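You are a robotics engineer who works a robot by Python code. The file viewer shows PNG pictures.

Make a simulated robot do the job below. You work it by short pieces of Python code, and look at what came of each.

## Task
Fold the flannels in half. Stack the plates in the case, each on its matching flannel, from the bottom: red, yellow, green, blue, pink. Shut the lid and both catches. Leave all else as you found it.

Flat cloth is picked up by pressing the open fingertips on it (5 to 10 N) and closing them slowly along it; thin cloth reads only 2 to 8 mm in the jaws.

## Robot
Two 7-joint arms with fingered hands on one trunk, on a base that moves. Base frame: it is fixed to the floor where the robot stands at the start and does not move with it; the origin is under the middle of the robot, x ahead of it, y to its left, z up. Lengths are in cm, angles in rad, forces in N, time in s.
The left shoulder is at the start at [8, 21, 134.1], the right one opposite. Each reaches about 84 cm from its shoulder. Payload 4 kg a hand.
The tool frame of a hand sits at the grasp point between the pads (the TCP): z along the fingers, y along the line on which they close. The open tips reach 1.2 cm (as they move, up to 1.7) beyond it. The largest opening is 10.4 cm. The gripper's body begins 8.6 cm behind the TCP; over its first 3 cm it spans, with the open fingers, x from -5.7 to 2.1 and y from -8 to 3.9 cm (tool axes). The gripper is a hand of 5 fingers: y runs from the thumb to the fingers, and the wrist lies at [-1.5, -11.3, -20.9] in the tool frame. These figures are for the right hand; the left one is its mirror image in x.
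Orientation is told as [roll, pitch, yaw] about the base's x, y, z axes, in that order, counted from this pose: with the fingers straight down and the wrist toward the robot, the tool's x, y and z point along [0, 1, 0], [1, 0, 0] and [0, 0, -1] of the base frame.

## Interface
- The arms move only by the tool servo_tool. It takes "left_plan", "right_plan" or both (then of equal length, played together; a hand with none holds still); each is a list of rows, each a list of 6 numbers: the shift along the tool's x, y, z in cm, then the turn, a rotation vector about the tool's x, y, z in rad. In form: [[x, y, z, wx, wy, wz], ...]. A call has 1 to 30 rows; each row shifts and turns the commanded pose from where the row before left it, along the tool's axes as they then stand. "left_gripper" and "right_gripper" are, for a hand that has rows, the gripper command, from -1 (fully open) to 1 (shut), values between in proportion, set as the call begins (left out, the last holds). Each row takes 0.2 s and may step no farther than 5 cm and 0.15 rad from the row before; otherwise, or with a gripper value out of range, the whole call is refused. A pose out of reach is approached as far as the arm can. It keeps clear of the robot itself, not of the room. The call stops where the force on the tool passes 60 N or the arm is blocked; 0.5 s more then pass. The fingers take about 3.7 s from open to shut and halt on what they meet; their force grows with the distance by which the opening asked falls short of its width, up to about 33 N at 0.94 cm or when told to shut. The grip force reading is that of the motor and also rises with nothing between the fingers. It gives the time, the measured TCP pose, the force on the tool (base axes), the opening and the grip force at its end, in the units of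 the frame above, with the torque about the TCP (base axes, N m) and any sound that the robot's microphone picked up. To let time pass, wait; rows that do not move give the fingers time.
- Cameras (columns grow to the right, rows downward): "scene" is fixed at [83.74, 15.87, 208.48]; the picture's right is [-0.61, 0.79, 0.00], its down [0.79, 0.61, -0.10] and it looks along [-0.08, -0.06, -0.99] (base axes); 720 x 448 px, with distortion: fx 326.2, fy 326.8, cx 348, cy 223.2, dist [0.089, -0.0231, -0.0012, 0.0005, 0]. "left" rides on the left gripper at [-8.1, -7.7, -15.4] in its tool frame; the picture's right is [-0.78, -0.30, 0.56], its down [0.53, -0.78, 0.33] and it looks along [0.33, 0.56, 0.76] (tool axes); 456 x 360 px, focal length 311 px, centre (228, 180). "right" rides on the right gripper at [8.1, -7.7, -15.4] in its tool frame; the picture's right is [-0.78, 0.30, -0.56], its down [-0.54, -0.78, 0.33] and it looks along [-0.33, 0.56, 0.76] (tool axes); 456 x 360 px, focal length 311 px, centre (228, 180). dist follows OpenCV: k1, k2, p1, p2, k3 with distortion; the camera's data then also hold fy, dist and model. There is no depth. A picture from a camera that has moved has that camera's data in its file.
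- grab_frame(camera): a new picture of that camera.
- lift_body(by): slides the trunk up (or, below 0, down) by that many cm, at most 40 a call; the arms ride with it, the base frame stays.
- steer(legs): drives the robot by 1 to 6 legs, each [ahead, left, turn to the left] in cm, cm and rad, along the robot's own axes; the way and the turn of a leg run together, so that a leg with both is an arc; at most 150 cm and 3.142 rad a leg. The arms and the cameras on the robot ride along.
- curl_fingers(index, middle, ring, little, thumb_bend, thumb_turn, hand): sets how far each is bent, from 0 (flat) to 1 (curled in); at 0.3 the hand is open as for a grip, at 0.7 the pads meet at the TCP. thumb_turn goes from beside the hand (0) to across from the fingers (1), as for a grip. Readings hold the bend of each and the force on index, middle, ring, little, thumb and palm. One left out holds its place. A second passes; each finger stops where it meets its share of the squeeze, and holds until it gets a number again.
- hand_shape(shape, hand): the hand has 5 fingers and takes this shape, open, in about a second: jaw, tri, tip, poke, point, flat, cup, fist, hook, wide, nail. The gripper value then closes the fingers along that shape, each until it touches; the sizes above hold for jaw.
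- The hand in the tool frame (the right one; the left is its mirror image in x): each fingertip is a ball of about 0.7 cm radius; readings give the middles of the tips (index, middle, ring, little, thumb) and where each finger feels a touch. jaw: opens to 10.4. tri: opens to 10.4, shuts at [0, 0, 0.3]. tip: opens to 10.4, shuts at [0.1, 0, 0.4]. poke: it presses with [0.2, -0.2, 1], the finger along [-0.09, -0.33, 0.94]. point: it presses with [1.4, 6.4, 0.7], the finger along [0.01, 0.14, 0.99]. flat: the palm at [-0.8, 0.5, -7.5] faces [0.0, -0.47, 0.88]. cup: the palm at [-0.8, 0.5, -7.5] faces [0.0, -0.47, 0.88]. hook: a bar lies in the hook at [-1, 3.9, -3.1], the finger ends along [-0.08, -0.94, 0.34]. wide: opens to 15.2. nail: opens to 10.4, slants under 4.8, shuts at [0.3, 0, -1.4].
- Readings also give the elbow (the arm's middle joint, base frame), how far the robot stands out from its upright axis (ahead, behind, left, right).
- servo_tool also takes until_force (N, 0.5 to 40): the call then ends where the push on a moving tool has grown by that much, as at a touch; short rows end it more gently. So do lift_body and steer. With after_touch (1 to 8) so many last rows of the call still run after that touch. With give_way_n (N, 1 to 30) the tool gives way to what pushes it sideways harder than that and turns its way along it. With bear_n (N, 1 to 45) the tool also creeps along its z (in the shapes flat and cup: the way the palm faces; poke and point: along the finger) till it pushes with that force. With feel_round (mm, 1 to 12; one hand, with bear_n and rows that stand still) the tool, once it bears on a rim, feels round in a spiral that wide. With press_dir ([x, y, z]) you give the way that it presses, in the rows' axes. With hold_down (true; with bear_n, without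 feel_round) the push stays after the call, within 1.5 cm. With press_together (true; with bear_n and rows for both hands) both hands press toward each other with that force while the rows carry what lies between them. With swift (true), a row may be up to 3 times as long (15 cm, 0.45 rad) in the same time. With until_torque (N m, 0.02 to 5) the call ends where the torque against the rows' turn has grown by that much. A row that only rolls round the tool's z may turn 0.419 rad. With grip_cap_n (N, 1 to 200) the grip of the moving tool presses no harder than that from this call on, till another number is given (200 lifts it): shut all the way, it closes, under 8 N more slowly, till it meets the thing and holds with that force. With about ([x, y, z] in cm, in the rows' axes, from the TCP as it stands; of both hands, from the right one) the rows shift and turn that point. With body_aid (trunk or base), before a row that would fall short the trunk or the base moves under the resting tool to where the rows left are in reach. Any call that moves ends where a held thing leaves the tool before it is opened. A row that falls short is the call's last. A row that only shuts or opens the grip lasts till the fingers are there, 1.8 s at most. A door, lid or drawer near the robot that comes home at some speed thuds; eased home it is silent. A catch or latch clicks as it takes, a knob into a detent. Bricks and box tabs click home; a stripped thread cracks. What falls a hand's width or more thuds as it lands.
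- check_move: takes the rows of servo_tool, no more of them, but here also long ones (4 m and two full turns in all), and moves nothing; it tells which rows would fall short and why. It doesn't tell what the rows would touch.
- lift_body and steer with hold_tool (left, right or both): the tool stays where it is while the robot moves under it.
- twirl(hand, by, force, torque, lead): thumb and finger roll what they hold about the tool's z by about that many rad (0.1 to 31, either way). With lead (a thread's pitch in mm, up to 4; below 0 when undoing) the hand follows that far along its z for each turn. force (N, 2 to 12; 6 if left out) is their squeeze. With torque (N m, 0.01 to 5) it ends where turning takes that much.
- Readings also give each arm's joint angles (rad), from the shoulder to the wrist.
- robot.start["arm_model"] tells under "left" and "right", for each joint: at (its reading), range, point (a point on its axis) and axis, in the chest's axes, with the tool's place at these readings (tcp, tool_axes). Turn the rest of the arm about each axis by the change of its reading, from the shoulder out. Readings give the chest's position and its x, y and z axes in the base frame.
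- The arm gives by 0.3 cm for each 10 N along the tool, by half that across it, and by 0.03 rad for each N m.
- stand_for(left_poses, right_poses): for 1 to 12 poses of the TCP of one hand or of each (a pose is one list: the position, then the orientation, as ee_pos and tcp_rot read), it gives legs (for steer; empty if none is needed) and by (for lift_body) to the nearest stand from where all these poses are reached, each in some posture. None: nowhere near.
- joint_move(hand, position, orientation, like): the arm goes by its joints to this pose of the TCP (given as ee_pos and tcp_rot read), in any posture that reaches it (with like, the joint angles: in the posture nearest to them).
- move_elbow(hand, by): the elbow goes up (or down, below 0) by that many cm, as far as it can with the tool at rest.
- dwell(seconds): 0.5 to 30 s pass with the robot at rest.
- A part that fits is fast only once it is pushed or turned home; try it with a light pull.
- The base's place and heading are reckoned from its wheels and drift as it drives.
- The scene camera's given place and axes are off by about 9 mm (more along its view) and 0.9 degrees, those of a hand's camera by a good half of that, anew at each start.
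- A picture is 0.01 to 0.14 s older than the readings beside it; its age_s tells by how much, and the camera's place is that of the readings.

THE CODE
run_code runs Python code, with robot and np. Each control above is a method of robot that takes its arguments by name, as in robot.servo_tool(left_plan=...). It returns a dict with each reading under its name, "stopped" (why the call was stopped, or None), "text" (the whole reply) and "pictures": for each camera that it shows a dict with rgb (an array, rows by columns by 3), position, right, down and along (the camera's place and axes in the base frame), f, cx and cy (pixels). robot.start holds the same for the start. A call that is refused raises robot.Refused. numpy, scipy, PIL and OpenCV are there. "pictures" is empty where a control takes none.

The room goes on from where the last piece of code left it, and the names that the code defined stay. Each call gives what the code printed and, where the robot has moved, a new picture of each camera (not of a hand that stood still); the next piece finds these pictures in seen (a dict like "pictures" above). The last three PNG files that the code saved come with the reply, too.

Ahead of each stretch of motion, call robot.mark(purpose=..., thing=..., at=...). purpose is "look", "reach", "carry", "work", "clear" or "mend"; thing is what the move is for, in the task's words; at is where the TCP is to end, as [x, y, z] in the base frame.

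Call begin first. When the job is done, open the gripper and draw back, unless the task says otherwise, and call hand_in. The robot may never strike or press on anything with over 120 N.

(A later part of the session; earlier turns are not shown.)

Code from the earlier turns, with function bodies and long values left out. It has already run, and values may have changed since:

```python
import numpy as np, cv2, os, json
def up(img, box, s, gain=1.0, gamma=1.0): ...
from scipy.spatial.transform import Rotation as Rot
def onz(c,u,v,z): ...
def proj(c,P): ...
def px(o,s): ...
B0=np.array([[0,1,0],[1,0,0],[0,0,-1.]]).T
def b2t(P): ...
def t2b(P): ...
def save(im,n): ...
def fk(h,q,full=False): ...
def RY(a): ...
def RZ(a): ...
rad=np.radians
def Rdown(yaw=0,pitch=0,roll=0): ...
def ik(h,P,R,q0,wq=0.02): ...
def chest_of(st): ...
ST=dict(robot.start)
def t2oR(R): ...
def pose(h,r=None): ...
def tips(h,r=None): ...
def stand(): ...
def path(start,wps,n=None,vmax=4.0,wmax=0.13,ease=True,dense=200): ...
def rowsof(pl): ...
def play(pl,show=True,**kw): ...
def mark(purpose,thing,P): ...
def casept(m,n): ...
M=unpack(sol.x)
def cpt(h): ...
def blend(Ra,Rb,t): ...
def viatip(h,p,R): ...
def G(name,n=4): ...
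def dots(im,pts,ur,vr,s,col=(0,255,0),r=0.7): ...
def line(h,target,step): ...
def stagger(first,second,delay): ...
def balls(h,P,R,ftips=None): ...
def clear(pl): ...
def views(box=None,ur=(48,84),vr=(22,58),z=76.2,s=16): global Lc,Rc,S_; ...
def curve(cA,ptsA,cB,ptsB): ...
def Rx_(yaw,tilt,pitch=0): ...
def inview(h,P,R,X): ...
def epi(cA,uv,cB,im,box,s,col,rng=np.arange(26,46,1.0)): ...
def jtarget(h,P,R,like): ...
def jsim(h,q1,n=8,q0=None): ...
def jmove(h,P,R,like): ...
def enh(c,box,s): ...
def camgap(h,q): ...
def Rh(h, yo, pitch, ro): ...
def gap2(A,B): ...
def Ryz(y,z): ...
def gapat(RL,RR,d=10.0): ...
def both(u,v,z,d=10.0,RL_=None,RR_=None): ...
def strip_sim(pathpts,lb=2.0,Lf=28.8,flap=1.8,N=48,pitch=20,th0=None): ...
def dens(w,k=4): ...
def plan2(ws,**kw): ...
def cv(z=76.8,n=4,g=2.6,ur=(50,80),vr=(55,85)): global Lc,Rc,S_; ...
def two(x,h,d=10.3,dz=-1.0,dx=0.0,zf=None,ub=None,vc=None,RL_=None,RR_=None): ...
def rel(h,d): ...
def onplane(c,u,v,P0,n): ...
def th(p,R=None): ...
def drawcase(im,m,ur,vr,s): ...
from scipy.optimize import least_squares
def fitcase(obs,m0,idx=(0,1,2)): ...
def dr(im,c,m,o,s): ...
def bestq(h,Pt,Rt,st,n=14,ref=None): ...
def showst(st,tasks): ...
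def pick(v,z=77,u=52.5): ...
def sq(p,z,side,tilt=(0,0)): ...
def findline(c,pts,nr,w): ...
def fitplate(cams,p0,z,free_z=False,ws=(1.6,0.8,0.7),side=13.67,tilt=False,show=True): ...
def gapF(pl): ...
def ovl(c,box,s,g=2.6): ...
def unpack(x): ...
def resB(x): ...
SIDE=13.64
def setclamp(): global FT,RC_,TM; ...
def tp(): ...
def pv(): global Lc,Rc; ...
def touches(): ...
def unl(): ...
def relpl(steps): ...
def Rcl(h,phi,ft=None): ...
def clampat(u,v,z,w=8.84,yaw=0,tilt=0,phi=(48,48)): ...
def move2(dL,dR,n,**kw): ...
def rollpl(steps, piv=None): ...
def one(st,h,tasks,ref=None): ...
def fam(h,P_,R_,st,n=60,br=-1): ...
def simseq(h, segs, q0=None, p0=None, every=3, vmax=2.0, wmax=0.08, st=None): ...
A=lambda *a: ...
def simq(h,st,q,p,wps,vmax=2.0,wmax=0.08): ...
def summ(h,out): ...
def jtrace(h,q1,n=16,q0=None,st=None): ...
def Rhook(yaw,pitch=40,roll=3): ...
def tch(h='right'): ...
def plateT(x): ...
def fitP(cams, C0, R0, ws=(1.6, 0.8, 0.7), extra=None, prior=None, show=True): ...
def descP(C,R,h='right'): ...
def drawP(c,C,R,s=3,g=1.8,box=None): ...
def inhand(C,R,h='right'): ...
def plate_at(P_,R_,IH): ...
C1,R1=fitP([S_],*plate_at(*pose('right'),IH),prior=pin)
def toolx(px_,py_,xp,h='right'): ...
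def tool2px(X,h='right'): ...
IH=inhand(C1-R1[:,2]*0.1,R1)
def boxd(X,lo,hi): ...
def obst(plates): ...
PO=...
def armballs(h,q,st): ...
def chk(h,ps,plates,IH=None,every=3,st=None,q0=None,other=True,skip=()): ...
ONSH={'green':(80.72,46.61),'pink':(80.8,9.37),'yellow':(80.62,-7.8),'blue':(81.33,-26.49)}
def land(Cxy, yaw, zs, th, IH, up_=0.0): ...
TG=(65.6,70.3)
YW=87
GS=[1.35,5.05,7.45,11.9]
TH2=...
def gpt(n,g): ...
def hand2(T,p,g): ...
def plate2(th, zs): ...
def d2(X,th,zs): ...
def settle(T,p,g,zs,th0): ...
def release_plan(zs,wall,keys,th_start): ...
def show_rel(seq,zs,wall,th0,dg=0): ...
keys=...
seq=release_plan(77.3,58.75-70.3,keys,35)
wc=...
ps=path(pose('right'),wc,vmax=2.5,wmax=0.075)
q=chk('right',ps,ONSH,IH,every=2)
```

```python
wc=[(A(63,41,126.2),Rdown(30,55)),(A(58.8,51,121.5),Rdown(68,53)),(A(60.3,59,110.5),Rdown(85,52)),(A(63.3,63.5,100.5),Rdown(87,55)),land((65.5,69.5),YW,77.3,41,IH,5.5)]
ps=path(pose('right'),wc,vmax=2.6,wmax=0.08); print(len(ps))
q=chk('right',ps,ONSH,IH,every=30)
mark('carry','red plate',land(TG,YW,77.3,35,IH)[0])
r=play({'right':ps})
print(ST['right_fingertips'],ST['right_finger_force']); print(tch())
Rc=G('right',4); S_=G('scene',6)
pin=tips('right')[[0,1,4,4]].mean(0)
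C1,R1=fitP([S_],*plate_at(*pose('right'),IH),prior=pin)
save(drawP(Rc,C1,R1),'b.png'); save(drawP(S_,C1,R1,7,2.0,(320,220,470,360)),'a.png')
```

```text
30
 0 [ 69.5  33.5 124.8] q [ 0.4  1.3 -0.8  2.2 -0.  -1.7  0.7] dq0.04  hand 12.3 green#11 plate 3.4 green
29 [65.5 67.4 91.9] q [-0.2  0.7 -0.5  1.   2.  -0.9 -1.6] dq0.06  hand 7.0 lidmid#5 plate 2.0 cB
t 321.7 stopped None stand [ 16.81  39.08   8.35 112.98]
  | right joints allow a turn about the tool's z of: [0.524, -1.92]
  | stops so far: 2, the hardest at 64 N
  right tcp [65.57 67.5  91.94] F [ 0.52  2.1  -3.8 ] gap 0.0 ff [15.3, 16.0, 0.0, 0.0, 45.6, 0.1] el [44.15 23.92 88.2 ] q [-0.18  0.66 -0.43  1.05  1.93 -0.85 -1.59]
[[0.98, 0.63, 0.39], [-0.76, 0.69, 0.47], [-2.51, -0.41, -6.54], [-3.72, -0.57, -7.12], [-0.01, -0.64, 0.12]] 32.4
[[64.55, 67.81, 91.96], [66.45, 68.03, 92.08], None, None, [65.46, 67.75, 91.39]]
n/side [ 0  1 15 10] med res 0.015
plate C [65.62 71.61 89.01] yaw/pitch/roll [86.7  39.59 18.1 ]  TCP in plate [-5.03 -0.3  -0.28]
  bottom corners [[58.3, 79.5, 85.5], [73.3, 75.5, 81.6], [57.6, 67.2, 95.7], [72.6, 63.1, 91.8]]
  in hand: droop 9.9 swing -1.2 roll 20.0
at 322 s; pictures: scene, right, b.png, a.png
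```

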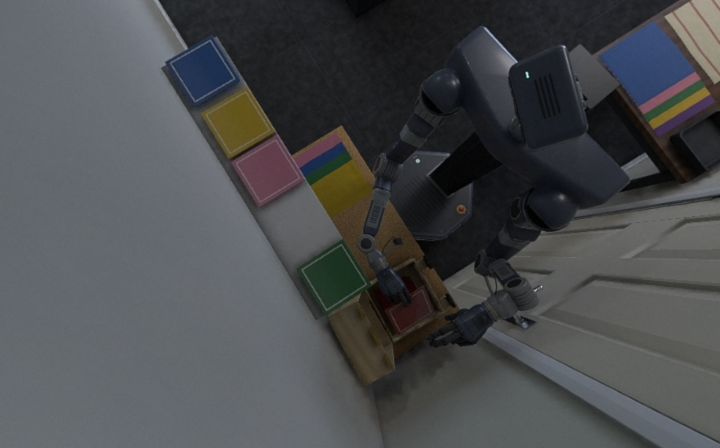

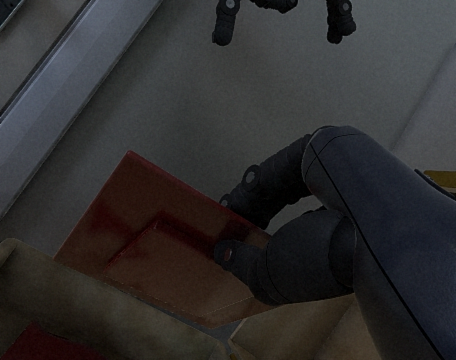

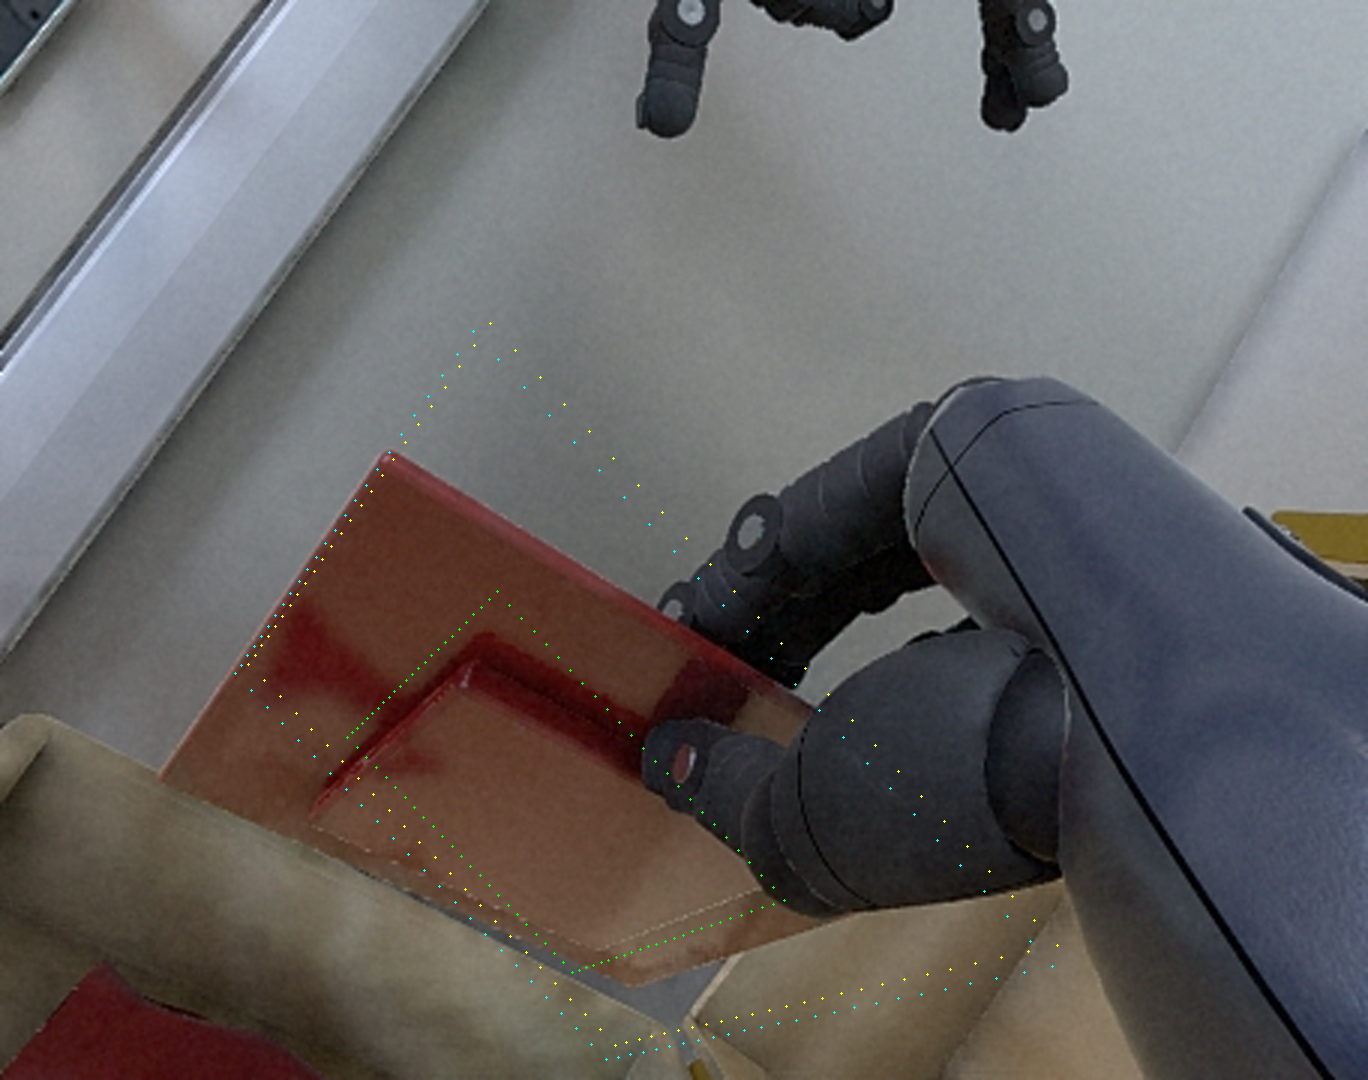

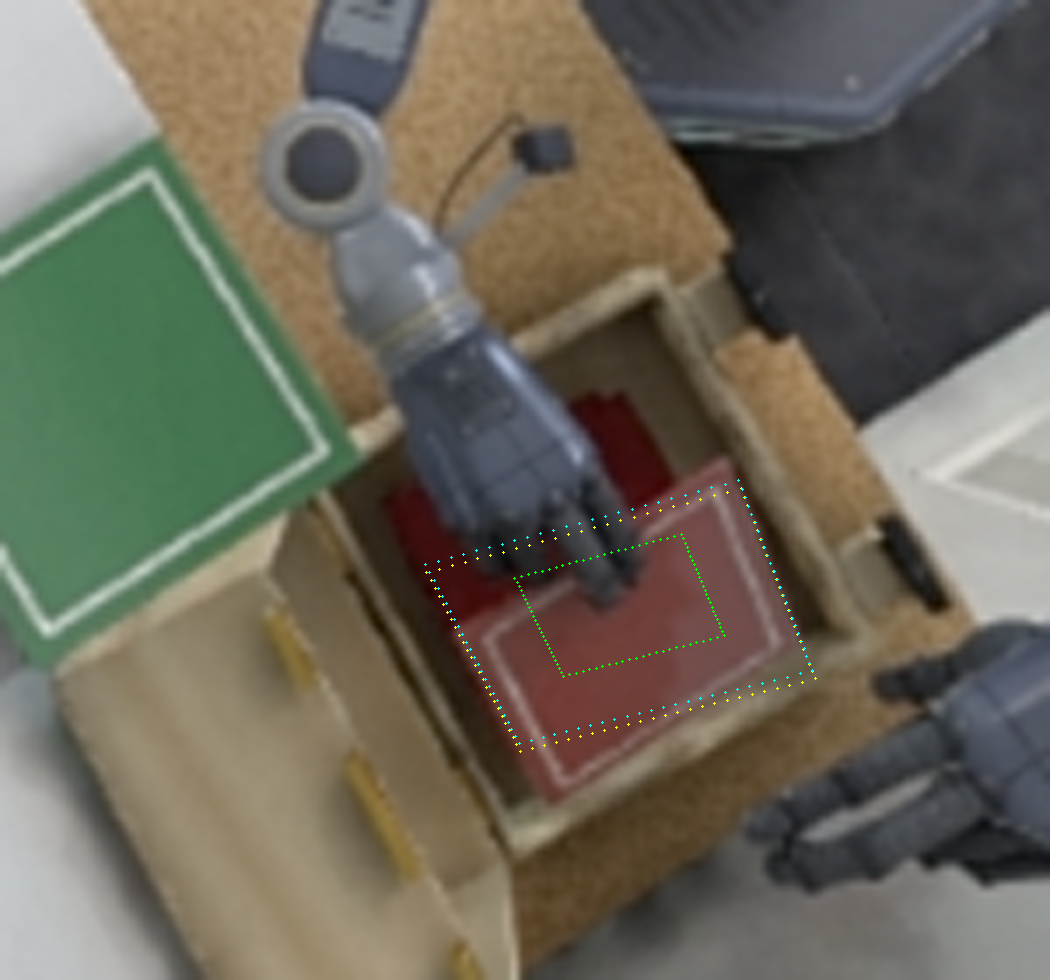

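```python
def pnp(obs,C0,R0,prior=None):
    def res(y):
        Rr=R0@Rot.from_rotvec(y[3:]).as_matrix(); Cc=C0+y[:3]
        e=[(proj(c,t2b((Cc+Rr@A(*m))[None]))[0]-A(*q))*w for c,m,q,w in obs]
        if prior is not None: e.append([((Rr.T@(prior-Cc))[2]+0.25)*5])
        return np.concatenate(e)
    s=least_squares(res,np.zeros(6)); print(np.round(s.fun,1)); C=C0+s.x[:3]; R=R0@Rot.from_rotvec(s.x[3:]).as_matrix(); descP(C,R); return C,R
p3=px((0,0),3); p7=px((320,220),7); hs=SIDE/2
obs=[(Rc,(-7.95,7.95,-0.1),p3(388,452),1),(Rc,(7.95,7.95,-0.3),p3(160,778),1),(Rc,(7.95,-7.95,-0.45),p3(630,988),1),(Rc,(4.3,4.3,-1.2),p3(313,826),0.7),(Rc,(4.3,-4.3,-1.2),p3(600,952),0.7),
     (S_,(-hs,hs,0),p7(720,490),3),(S_,(hs,hs,0),p7(778,645),3),(S_,(hs,-hs,0),p7(563,785),3),(S_,(-hs,-hs,0),p7(484,640),3)]
C1,R1=pnp(obs,*plate_at(*pose('right'),IH),prior=pin)
save(drawP(Rc,C1,R1),'b.png'); save(drawP(S_,C1,R1,7,2.0,(320,220,470,360)),'a.png')
```

```text
[-1.6 -1.1 -0.1 -0.2 -1.7 -1.1 -0.3 -1.6 -3.2 -2.5 -3.7  1.9 -3.9  0.6 -3.7 -0.2 -1.2  0.2 -1.6]
plate C [65.78 72.66 88.17] yaw/pitch/roll [86.49 41.78 -3.53]  TCP in plate [-6.36 -0.08 -0.63]
  bottom corners [[58.2, 78.4, 82.1], [74.1, 78.1, 82.8], [57.4, 66.5, 92.8], [73.4, 66.2, 93.5]]
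  in hand: droop 12.1 swing -1.3 roll -1.2
at 322 s; pictures: b.png, a.png
```

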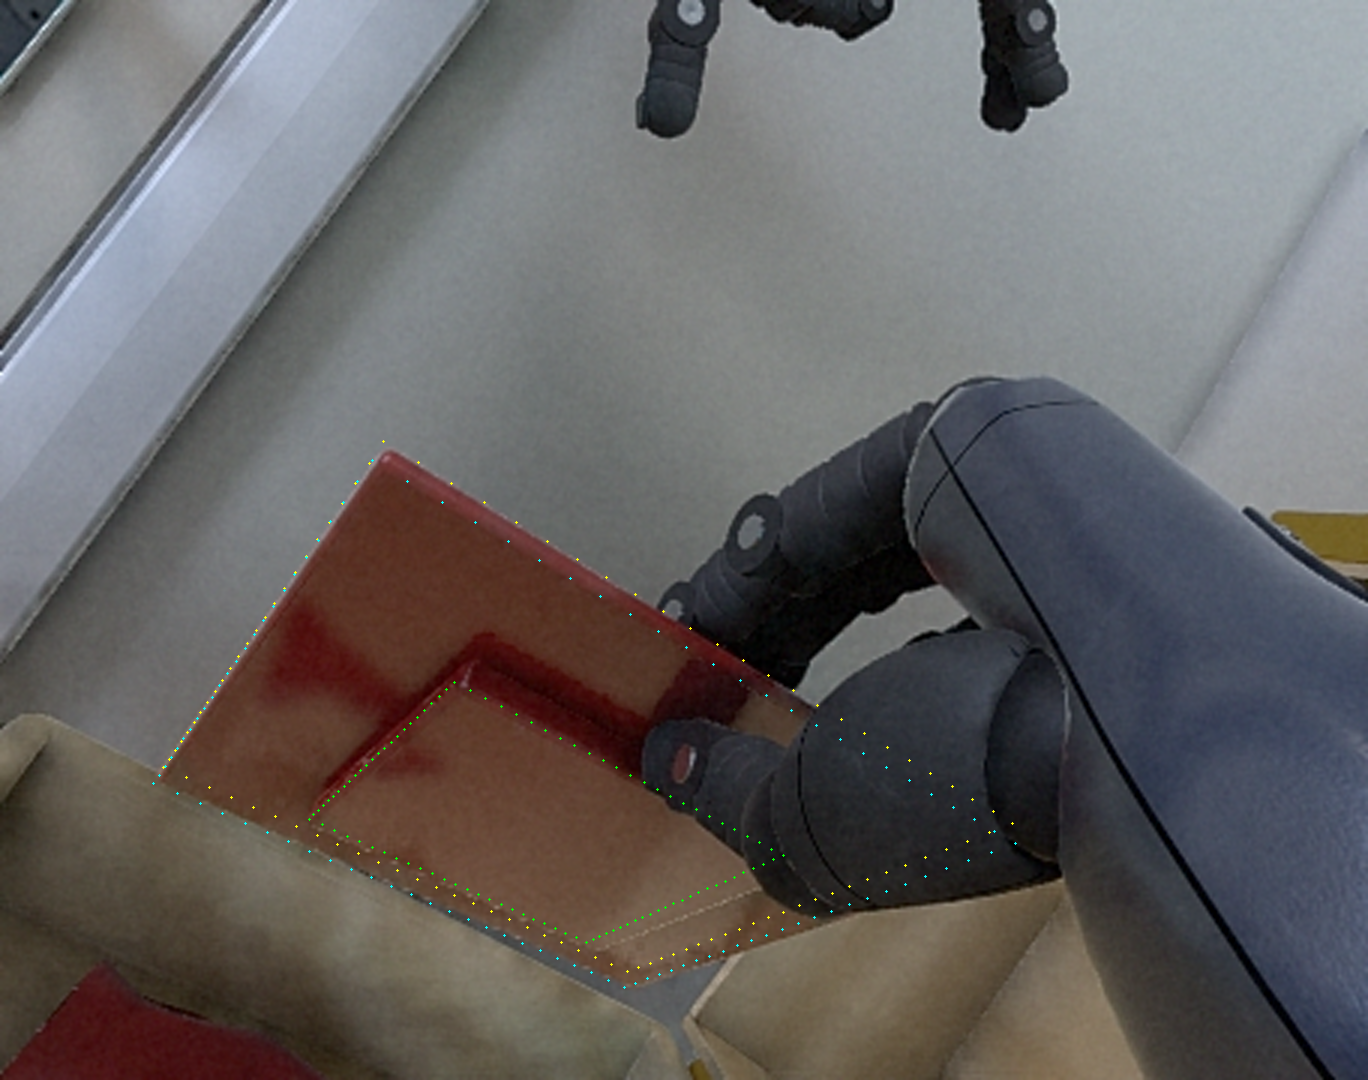

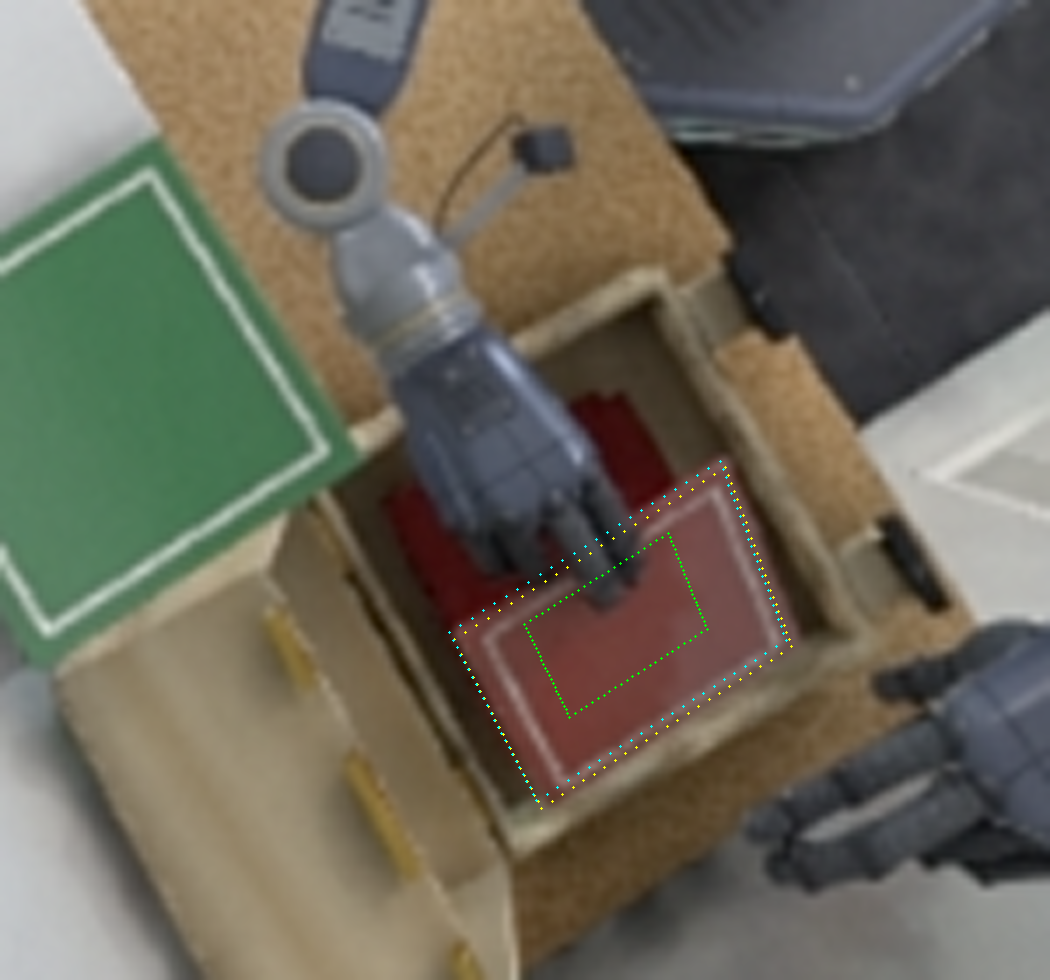

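```python
C1,R1=pnp(obs[:5],*plate_at(*pose('right'),IH),prior=pin)
def dots(im,c,X,s,box,col,r=2):
    X=np.array(X,float); ok=(t2b(X)-np.array(c['position']))@np.array(c['along'])>2
    for q in (proj(c,t2b(X))[ok]-box[:2]+.5)*s-.5: cv2.circle(im,(int(q[0]),int(q[1])),r,col,-1)
    return im
def caselines(m):
    uc,vc,yaw,a,b,t,zr,zf,al,dp,hg=m; X=[]
    for h,z in ((a,zr),(a-t,zr),(a-t,zf)):
        cs=np.array([(1,1),(1,-1),(-1,-1),(-1,1),(1,1)])*h
        for p_,q_ in zip(cs[:-1],cs[1:]): X+=[RZ(yaw)@A(*(p_+(q_-p_)*s),0)+[uc,vc,z] for s in np.linspace(0,1,30)]
    return np.array(X)
CL=caselines(M['case'])
save(dots(drawP(Rc,C1,R1),Rc,CL,3,A(0,0),(255,0,255),1),'b.png')
im=dots(drawP(S_,C1,R1,7,2.0,(320,220,470,360)),S_,CL,7,A(320,220),(255,0,255),1)
dots(im,S_,tips('right')[[0,1,4]],7,A(320,220),(255,255,255),3); dots(im,S_,tips('left')[[0,1,4]],7,A(320,220),(255,255,255),3); dots(im,S_,[b2t(Rc['position'])],7,A(320,220),(255,255,255),3)
save(im,'a.png')
```

```text
[ 0.1  0.  -0.   0.4  0.7  0.4  0.3 -0.3 -1.4 -0.9  0.7]
plate C [65.81 72.02 88.25] yaw/pitch/roll [86.84 40.9  -3.43]  TCP in plate [-5.84 -0.01 -0.17]
  bottom corners [[58.2, 77.9, 82.3], [74.1, 77.6, 83.0], [57.5, 65.8, 92.7], [73.5, 65.5, 93.5]]
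  in hand: droop 11.2 swing -1.0 roll -1.3
at 322 s; pictures: b.png, a.png
```

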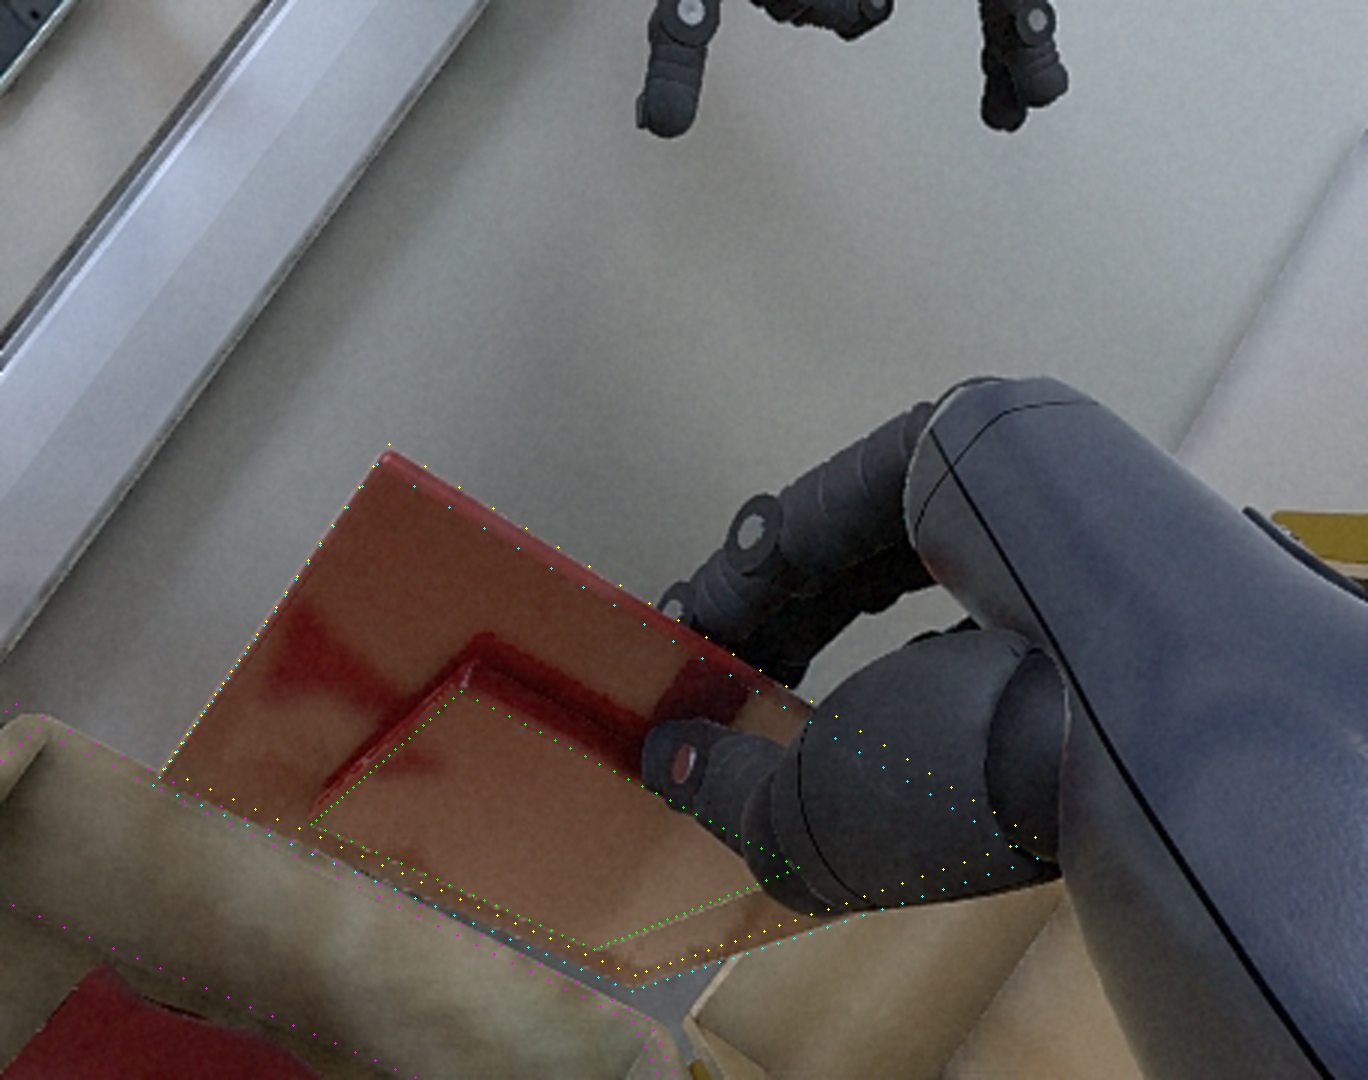

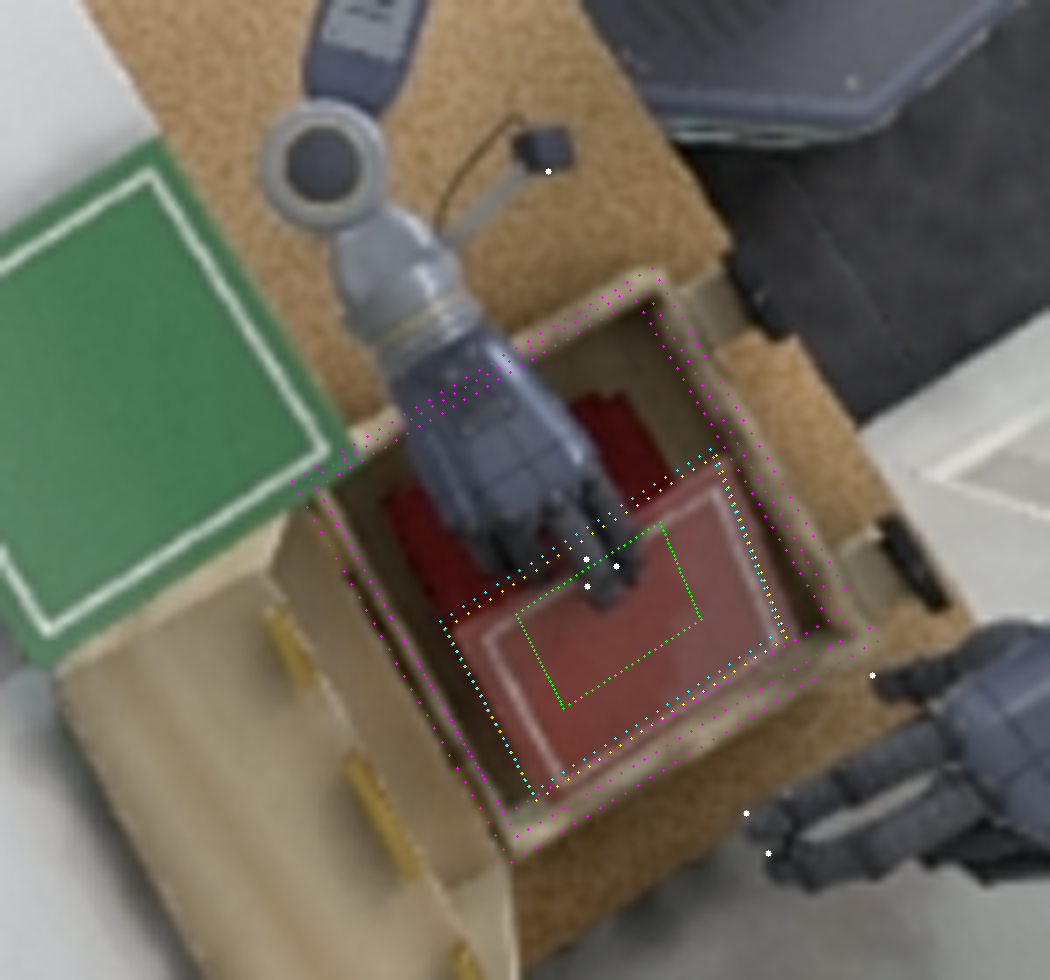

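```python
IH=inhand(C1,R1); TG=(65.6,70.0)
wl=[land((65.6,69.9),YW,77.3,38,IH,2.0),land(TG,YW,77.3,36,IH,-0.4)]
ps=path(pose('right'),wl,vmax=1.2,wmax=0.05); q=chk('right',ps,ONSH,IH,every=3)
r=play({'right':ps})
print(ST['right_fingertips'],ST['right_finger_force']); print(tch())
Rc=G('right',4); S_=G('scene',6); C1,R1=plate_at(*pose('right'),IH); descP(C1,R1)
save(dots(drawP(Rc,C1,R1,g=2.2),Rc,CL,3,A(0,0),(255,0,255),1),'b.png'); save(dots(drawP(S_,C1,R1,7,2.0,(320,220,470,360)),S_,CL,7,A(320,220),(255,0,255),1),'a.png')
```

```text
0 [65.6 67.5 91.6] q [-0.2  0.7 -0.4  1.   2.  -0.9 -1.6] dq0.04  hand 6.9 lidlo#4 plate 1.8 cL
 3 [65.5 67.2 88.6] q [-0.2  0.6 -0.4  0.9  2.  -0.9 -1.8] dq0.05  hand 5.4 cR#4 plate 1.1 cL
 6 [65.4 67.  85.7] q [-0.3  0.6 -0.3  0.8  2.1 -1.  -1.9] dq0.04  hand 2.4 cR#4 plate 1.0 cL
 7 [65.4 67.  85.3] q [-0.3  0.6 -0.3  0.8  2.1 -1.  -1.9] dq0.02  hand 2.0 cR#4 plate 0.8 table
t 323.7 stopped None stand [ 16.81  39.08   8.35 112.98]
  | right joints allow a turn about the tool's z of: [0.698, -1.396]
  | stops so far: 2, the hardest at 64 N
  right tcp [65.44 66.93 85.34] F [ 1.54  1.93 -2.9 ] gap 0.0 ff [15.0, 16.0, 0.1, 0.0, 45.8, 0.0] el [41.65 24.91 86.9 ] q [-0.28  0.58 -0.29  0.84  2.12 -0.94 -1.92]
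[[0.98, 0.63, 0.39], [-0.76, 0.69, 0.47], [-2.51, -0.41, -6.54], [-3.72, -0.57, -7.12], [-0.01, -0.64, 0.12]] 32.6
[[64.38, 67.34, 85.41], [66.28, 67.39, 85.43], None, None, [65.3, 67.22, 84.81]]
plate C [65.7  71.73 82.03] yaw/pitch/roll [86.79 36.23 -0.03]  TCP in plate [-5.84 -0.01 -0.17]
  bottom corners [[58.1, 78.3, 76.9], [74.0, 77.4, 76.9], [57.3, 65.4, 86.3], [73.3, 64.5, 86.4]]
  in hand: droop 11.2 swing -1.0 roll -1.3
at 324 s; pictures: scene, right, b.png, a.png
```

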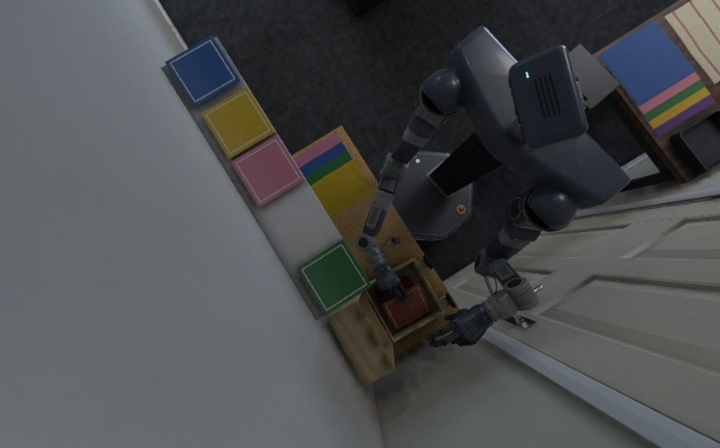

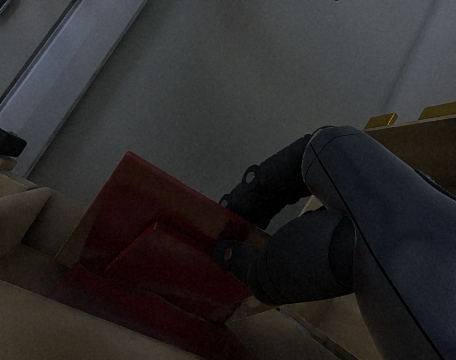

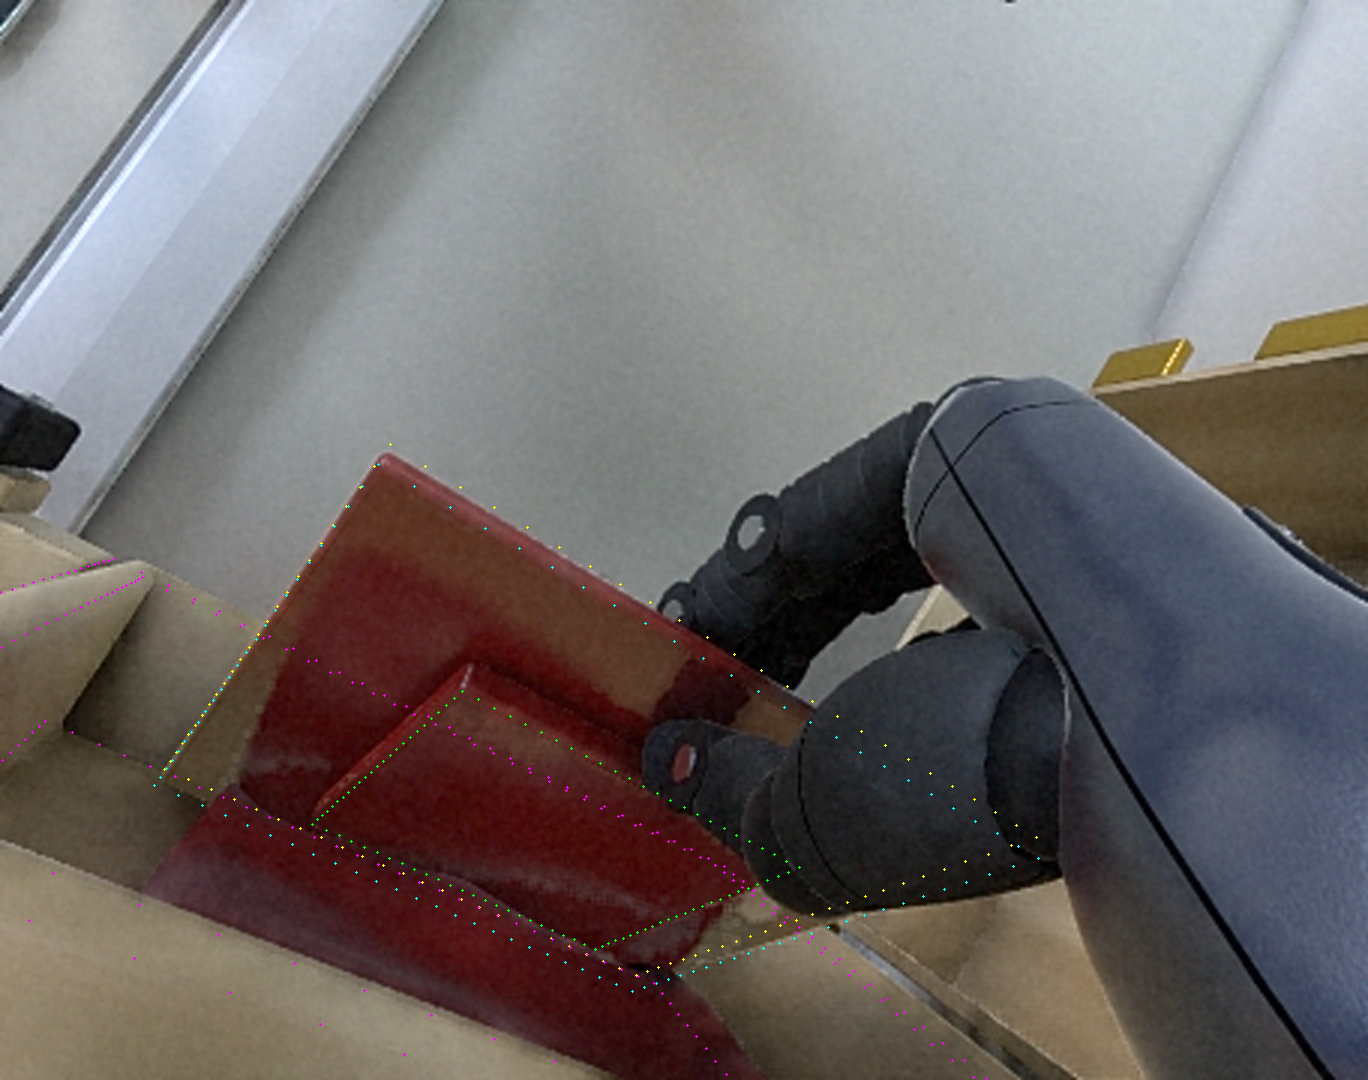

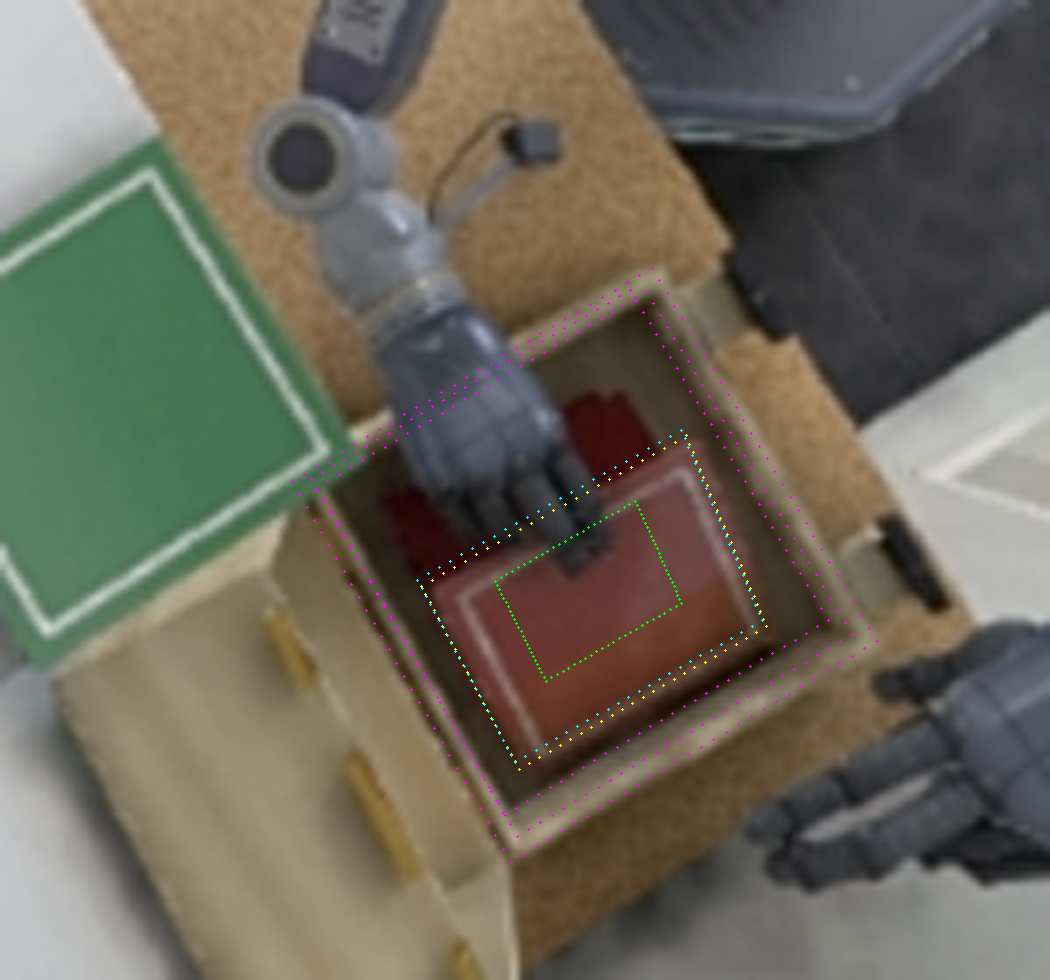

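```python
print('cam',b2t(Rc['position']))
for q_ in ((0,841),(150,895),(300,957),(450,1018),(595,1078)):
    u_,v_=p3(*q_); print(q_,b2t(onz(Rc,u_,v_,81.4)),onplane(Rc,u_,v_,A(65,58.75,0),RZ(-0.04)@A(0,1,0)))
print('far floor corner',b2t(onz(Rc,*p3(66,728),76.8)),'far rim corner',b2t(onz(Rc,*p3(150,578),81.4)), casept(M['case'],'floor_fl'))
print('flannel far-left',b2t(onz(Rc,*p3(232,785),77.4)),b2t(onz(Rc,*p3(675,975),77.3)))
im=up(Rc['rgb'],(0,150,300,360),4.5,2.5,0.8); save(im,'b.png')
```

```text
cam [55.95 49.7  84.99]
(0, 841) [55.84 59.26 81.4 ] [55.84 59.12 81.45]
(150, 895) [57.13 59.28 81.4 ] [57.11 59.07 81.48]
(300, 957) [58.59 59.12 81.4 ] [58.56 59.01 81.44]
(450, 1018) [60.21 58.97 81.4 ] [60.2  58.94 81.41]
(595, 1078) [61.94 58.78 81.4 ] [62.   58.87 81.36]
far floor corner [55.4  80.46 76.8 ] far rim corner [55.03 80.92 81.4 ] [54.89 80.23 76.81]
flannel far-left [59.93 79.44 77.4 ] [76.79 79.72 77.3 ]
at 324 s; pictures: b.png
```

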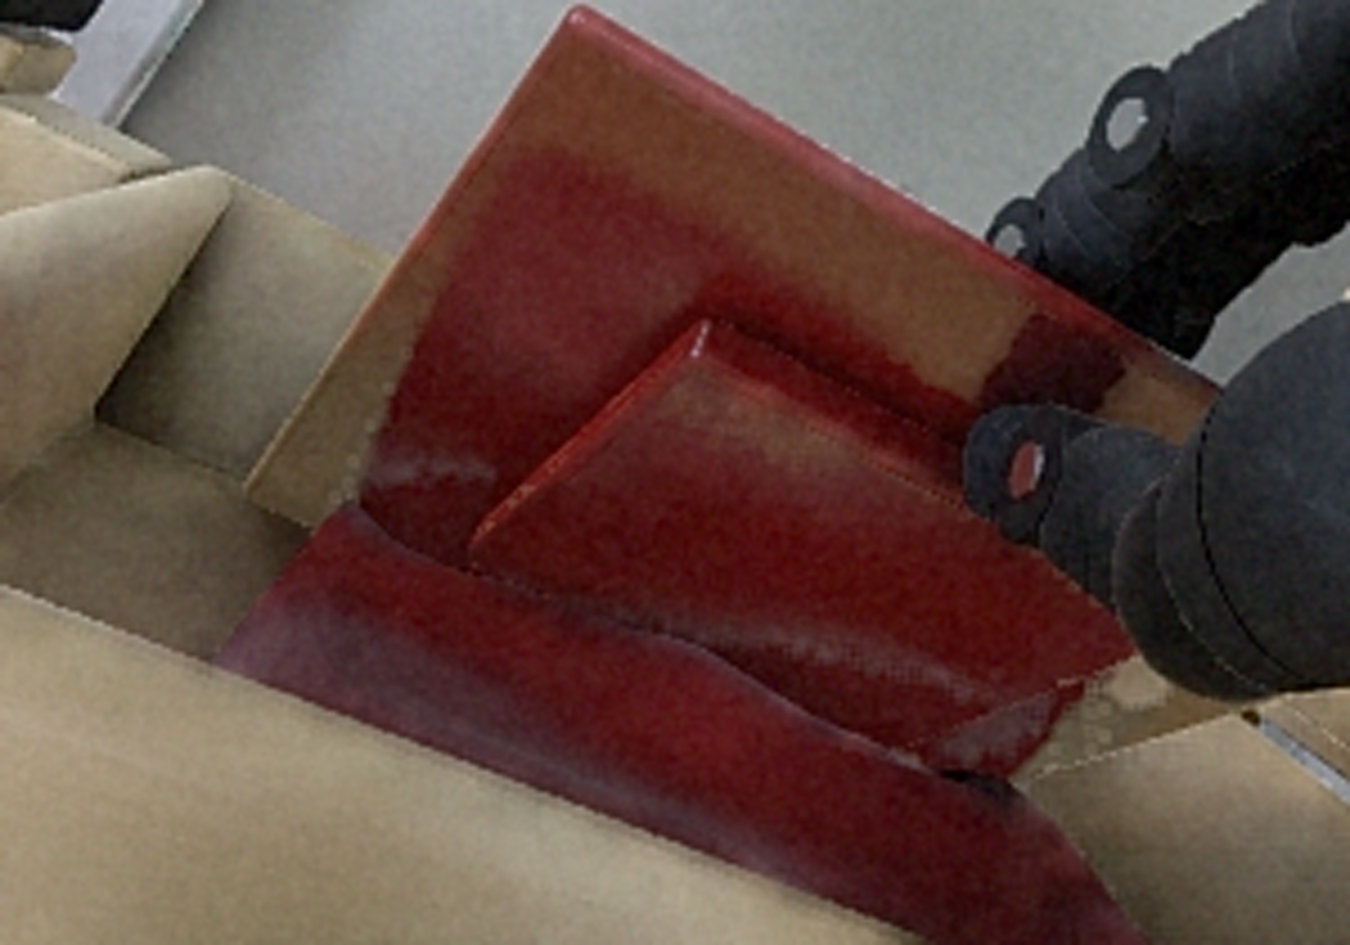

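```python
def to3(seq,TG,YW,lat=0.0):
    a=RZ(rad(YW))@A(1,0,0); b=RZ(rad(YW))@A(0,1,0); return [(A(TG[0],TG[1],T[1])+a*T[0]+b*lat,Rdown(YW,p)) for T,p,g in seq]
P0,R0=pose('right'); lat=(P0-A(*TG,0))@(RZ(rad(YW))@A(0,1,0)); print(lat,Rot.from_matrix(R0@B0.T).as_euler('ZYX',degrees=True))
k1=[(34.5,64.5,1.35,2.45,0.6),(33,61,2.8,2.2,0.68),(30,53,5.05,1.65,0.72)]
k2=[(26,45,6.3,1.2,0.8),(20,35,7.6,0.9,0.9),(13,24,8.8,0.55,1.0),(7,15,8.8,0.1,0.85),(3.5,12,8.8,-0.3,0.5),(2,11,8.8,-0.7,0.15),(6,10,8.8,-0.9,-0.1)]
s1=release_plan(77.15,0,k1,35); s2=release_plan(77.3,0,k2,30); show_rel(s1+s2,77.3,58.75-TG[1],36)
w=to3(s1,TG,YW,lat); ps=[w[0]]+path(w[0],w[1:],n=7,ease=False)
q=chk('right',ps,ONSH,None,every=3); q=chk('right',to3(s2,TG,YW,lat),ONSH,None,every=2,q0=q,skip=('table',))
r=play({'right':ps},right_gripper=0.3)
print(ST['right_fingertips']); print(tips('right')); print(tch())
Rc=G('right',4); S_=G('scene',6)
def plate3(th,zs,TG,YW):
    O,e,n=plate2(th,zs); c=O+e*8+n*0.5; return A(TG[0],TG[1],c[1])+RZ(rad(YW))@A(c[0],0,0),RZ(rad(YW))@RY(rad(th))
C1,R1=plate3(31,76.85,TG,YW)
save(drawP(Rc,C1,R1,g=2.2),'b.png'); save(drawP(S_,C1,R1,7,2.0,(320,220,470,360)),'a.png')
```

```text
0.003565453899042188 [ 83.8  -64.97   3.5 ]
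 0 T [-3.3 85. ] p 64 g 1.4 th 34.4 tip [-3.5 84.3] d 2.5 wall 1.7#38 table 3.1 finger -0.4
 1 T [-3.4 85.4] p 61 g 2.8 th 32.5 tip [-3.9 84.1] d 2.3 wall 2.5#29 table 5.0 finger 1.0
 2 T [-3.5 86. ] p 53 g 5.0 th 29.4 tip [-4.8 83.7] d 1.7 wall 3.4#21 table 6.9 finger 3.2
 3 T [-3.6 85.6] p 45 g 6.3 th 25.9 tip [-5.7 83.1] d 1.2 wall 3.2#15 table 6.3 finger 4.0
 4 T [-3.5 84.1] p 35 g 7.6 th 20.9 tip [-6.5 81.6] d 0.9 wall 2.3#12 table 4.8 finger 3.9
 5 T [-3.3 81.8] p 24 g 8.8 th 15.1 tip [-7.3 79.8] d 0.6 wall 1.5#14 table 3.0 finger 2.7
 6 T [-3.6 80. ] p 15 g 8.8 th 10.2 tip [-7.9 78.6] d 0.1 wall 1.1#16 table 1.9 finger 0.9
 7 T [-4.  79.4] p 12 g 8.8 th 5.9 tip [-8.3 78.3] d -0.3 wall 0.8#16 table 1.5 finger 0.4
 8 T [-4.4 79.4] p 11 g 8.8 th 0.5 tip [-8.7 78.3] d -0.7 wall 0.5#16 table 1.5 finger 0.6
 9 T [-4.5 80.5] p 10 g 8.8 th 0.0 tip [-8.8 79.5] d -0.7 wall 0.6#12 table 2.7 finger 1.7
 0 [65.4 66.7 85. ] q [-0.3  0.6 -0.3  0.8  2.1 -1.  -1.9] dq0.03  hand 2.1 cR#4 
 3 [65.4 66.6 85.6] q [-0.2  0.6 -0.4  0.9  2.  -0.9 -1.8] dq0.05  hand 3.5 cR#4 
 6 [65.4 66.5 85.9] q [-0.2  0.6 -0.4  1.   1.9 -0.8 -1.6] dq0.05  hand 4.7 cR#4 
 7 [65.4 66.5 86. ] q [-0.2  0.6 -0.5  1.   1.8 -0.8 -1.6] dq0.05  hand 5.1 cR#4 
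 0 [65.4 66.4 85.6] q [-0.1  0.7 -0.6  1.1  1.6 -0.8 -1.3] dq0.23  hand 6.0 cR#5 
 2 [65.4 66.7 81.8] q [-0.1  0.8 -0.8  1.   1.3 -0.8 -0.9] dq0.21  hand 5.0 cR#5 
 4 [65.4 66.  79.4] q [-0.2  0.9 -0.8  0.9  1.2 -0.9 -0.7] dq0.03  hand 4.0 cR#5 
 6 [65.4 65.6 80.5] q [-0.2  1.  -0.9  0.9  1.1 -1.  -0.7] dq0.04  hand 5.0 cR#5 
t 325.7 stopped None stand [ 16.81  39.08   8.35 112.95]
  | right joints allow a turn about the tool's z of: [0.524, -1.92]
  | stops so far: 2, the hardest at 64 N
  right tcp [65.35 66.58 85.91] F [ 1.11  1.35 -2.7 ] gap 3.88 ff [0.0, 0.1, 0.0, 0.0, 1.5, 0.0] el [43.04 22.87 87.3 ] q [-0.15  0.61 -0.49  1.03  1.84 -0.81 -1.56]
[[0.94, 2.54, 0.4], [-0.92, 2.62, 0.42], [-2.45, -0.61, -5.6], [-3.54, -0.74, -6.17], [-0.03, -2.8, 0.25]]
[[64.51 68.47 87.7 ]
 [66.37 68.43 87.75]
 [67.55 61.61 88.77]
 [68.61 61.01 89.01]
 [65.3  65.1  83.52]]
[None, None, None, None, [65.27, 65.45, 84.11]]
at 326 s; pictures: scene, right, b.png, a.png
```

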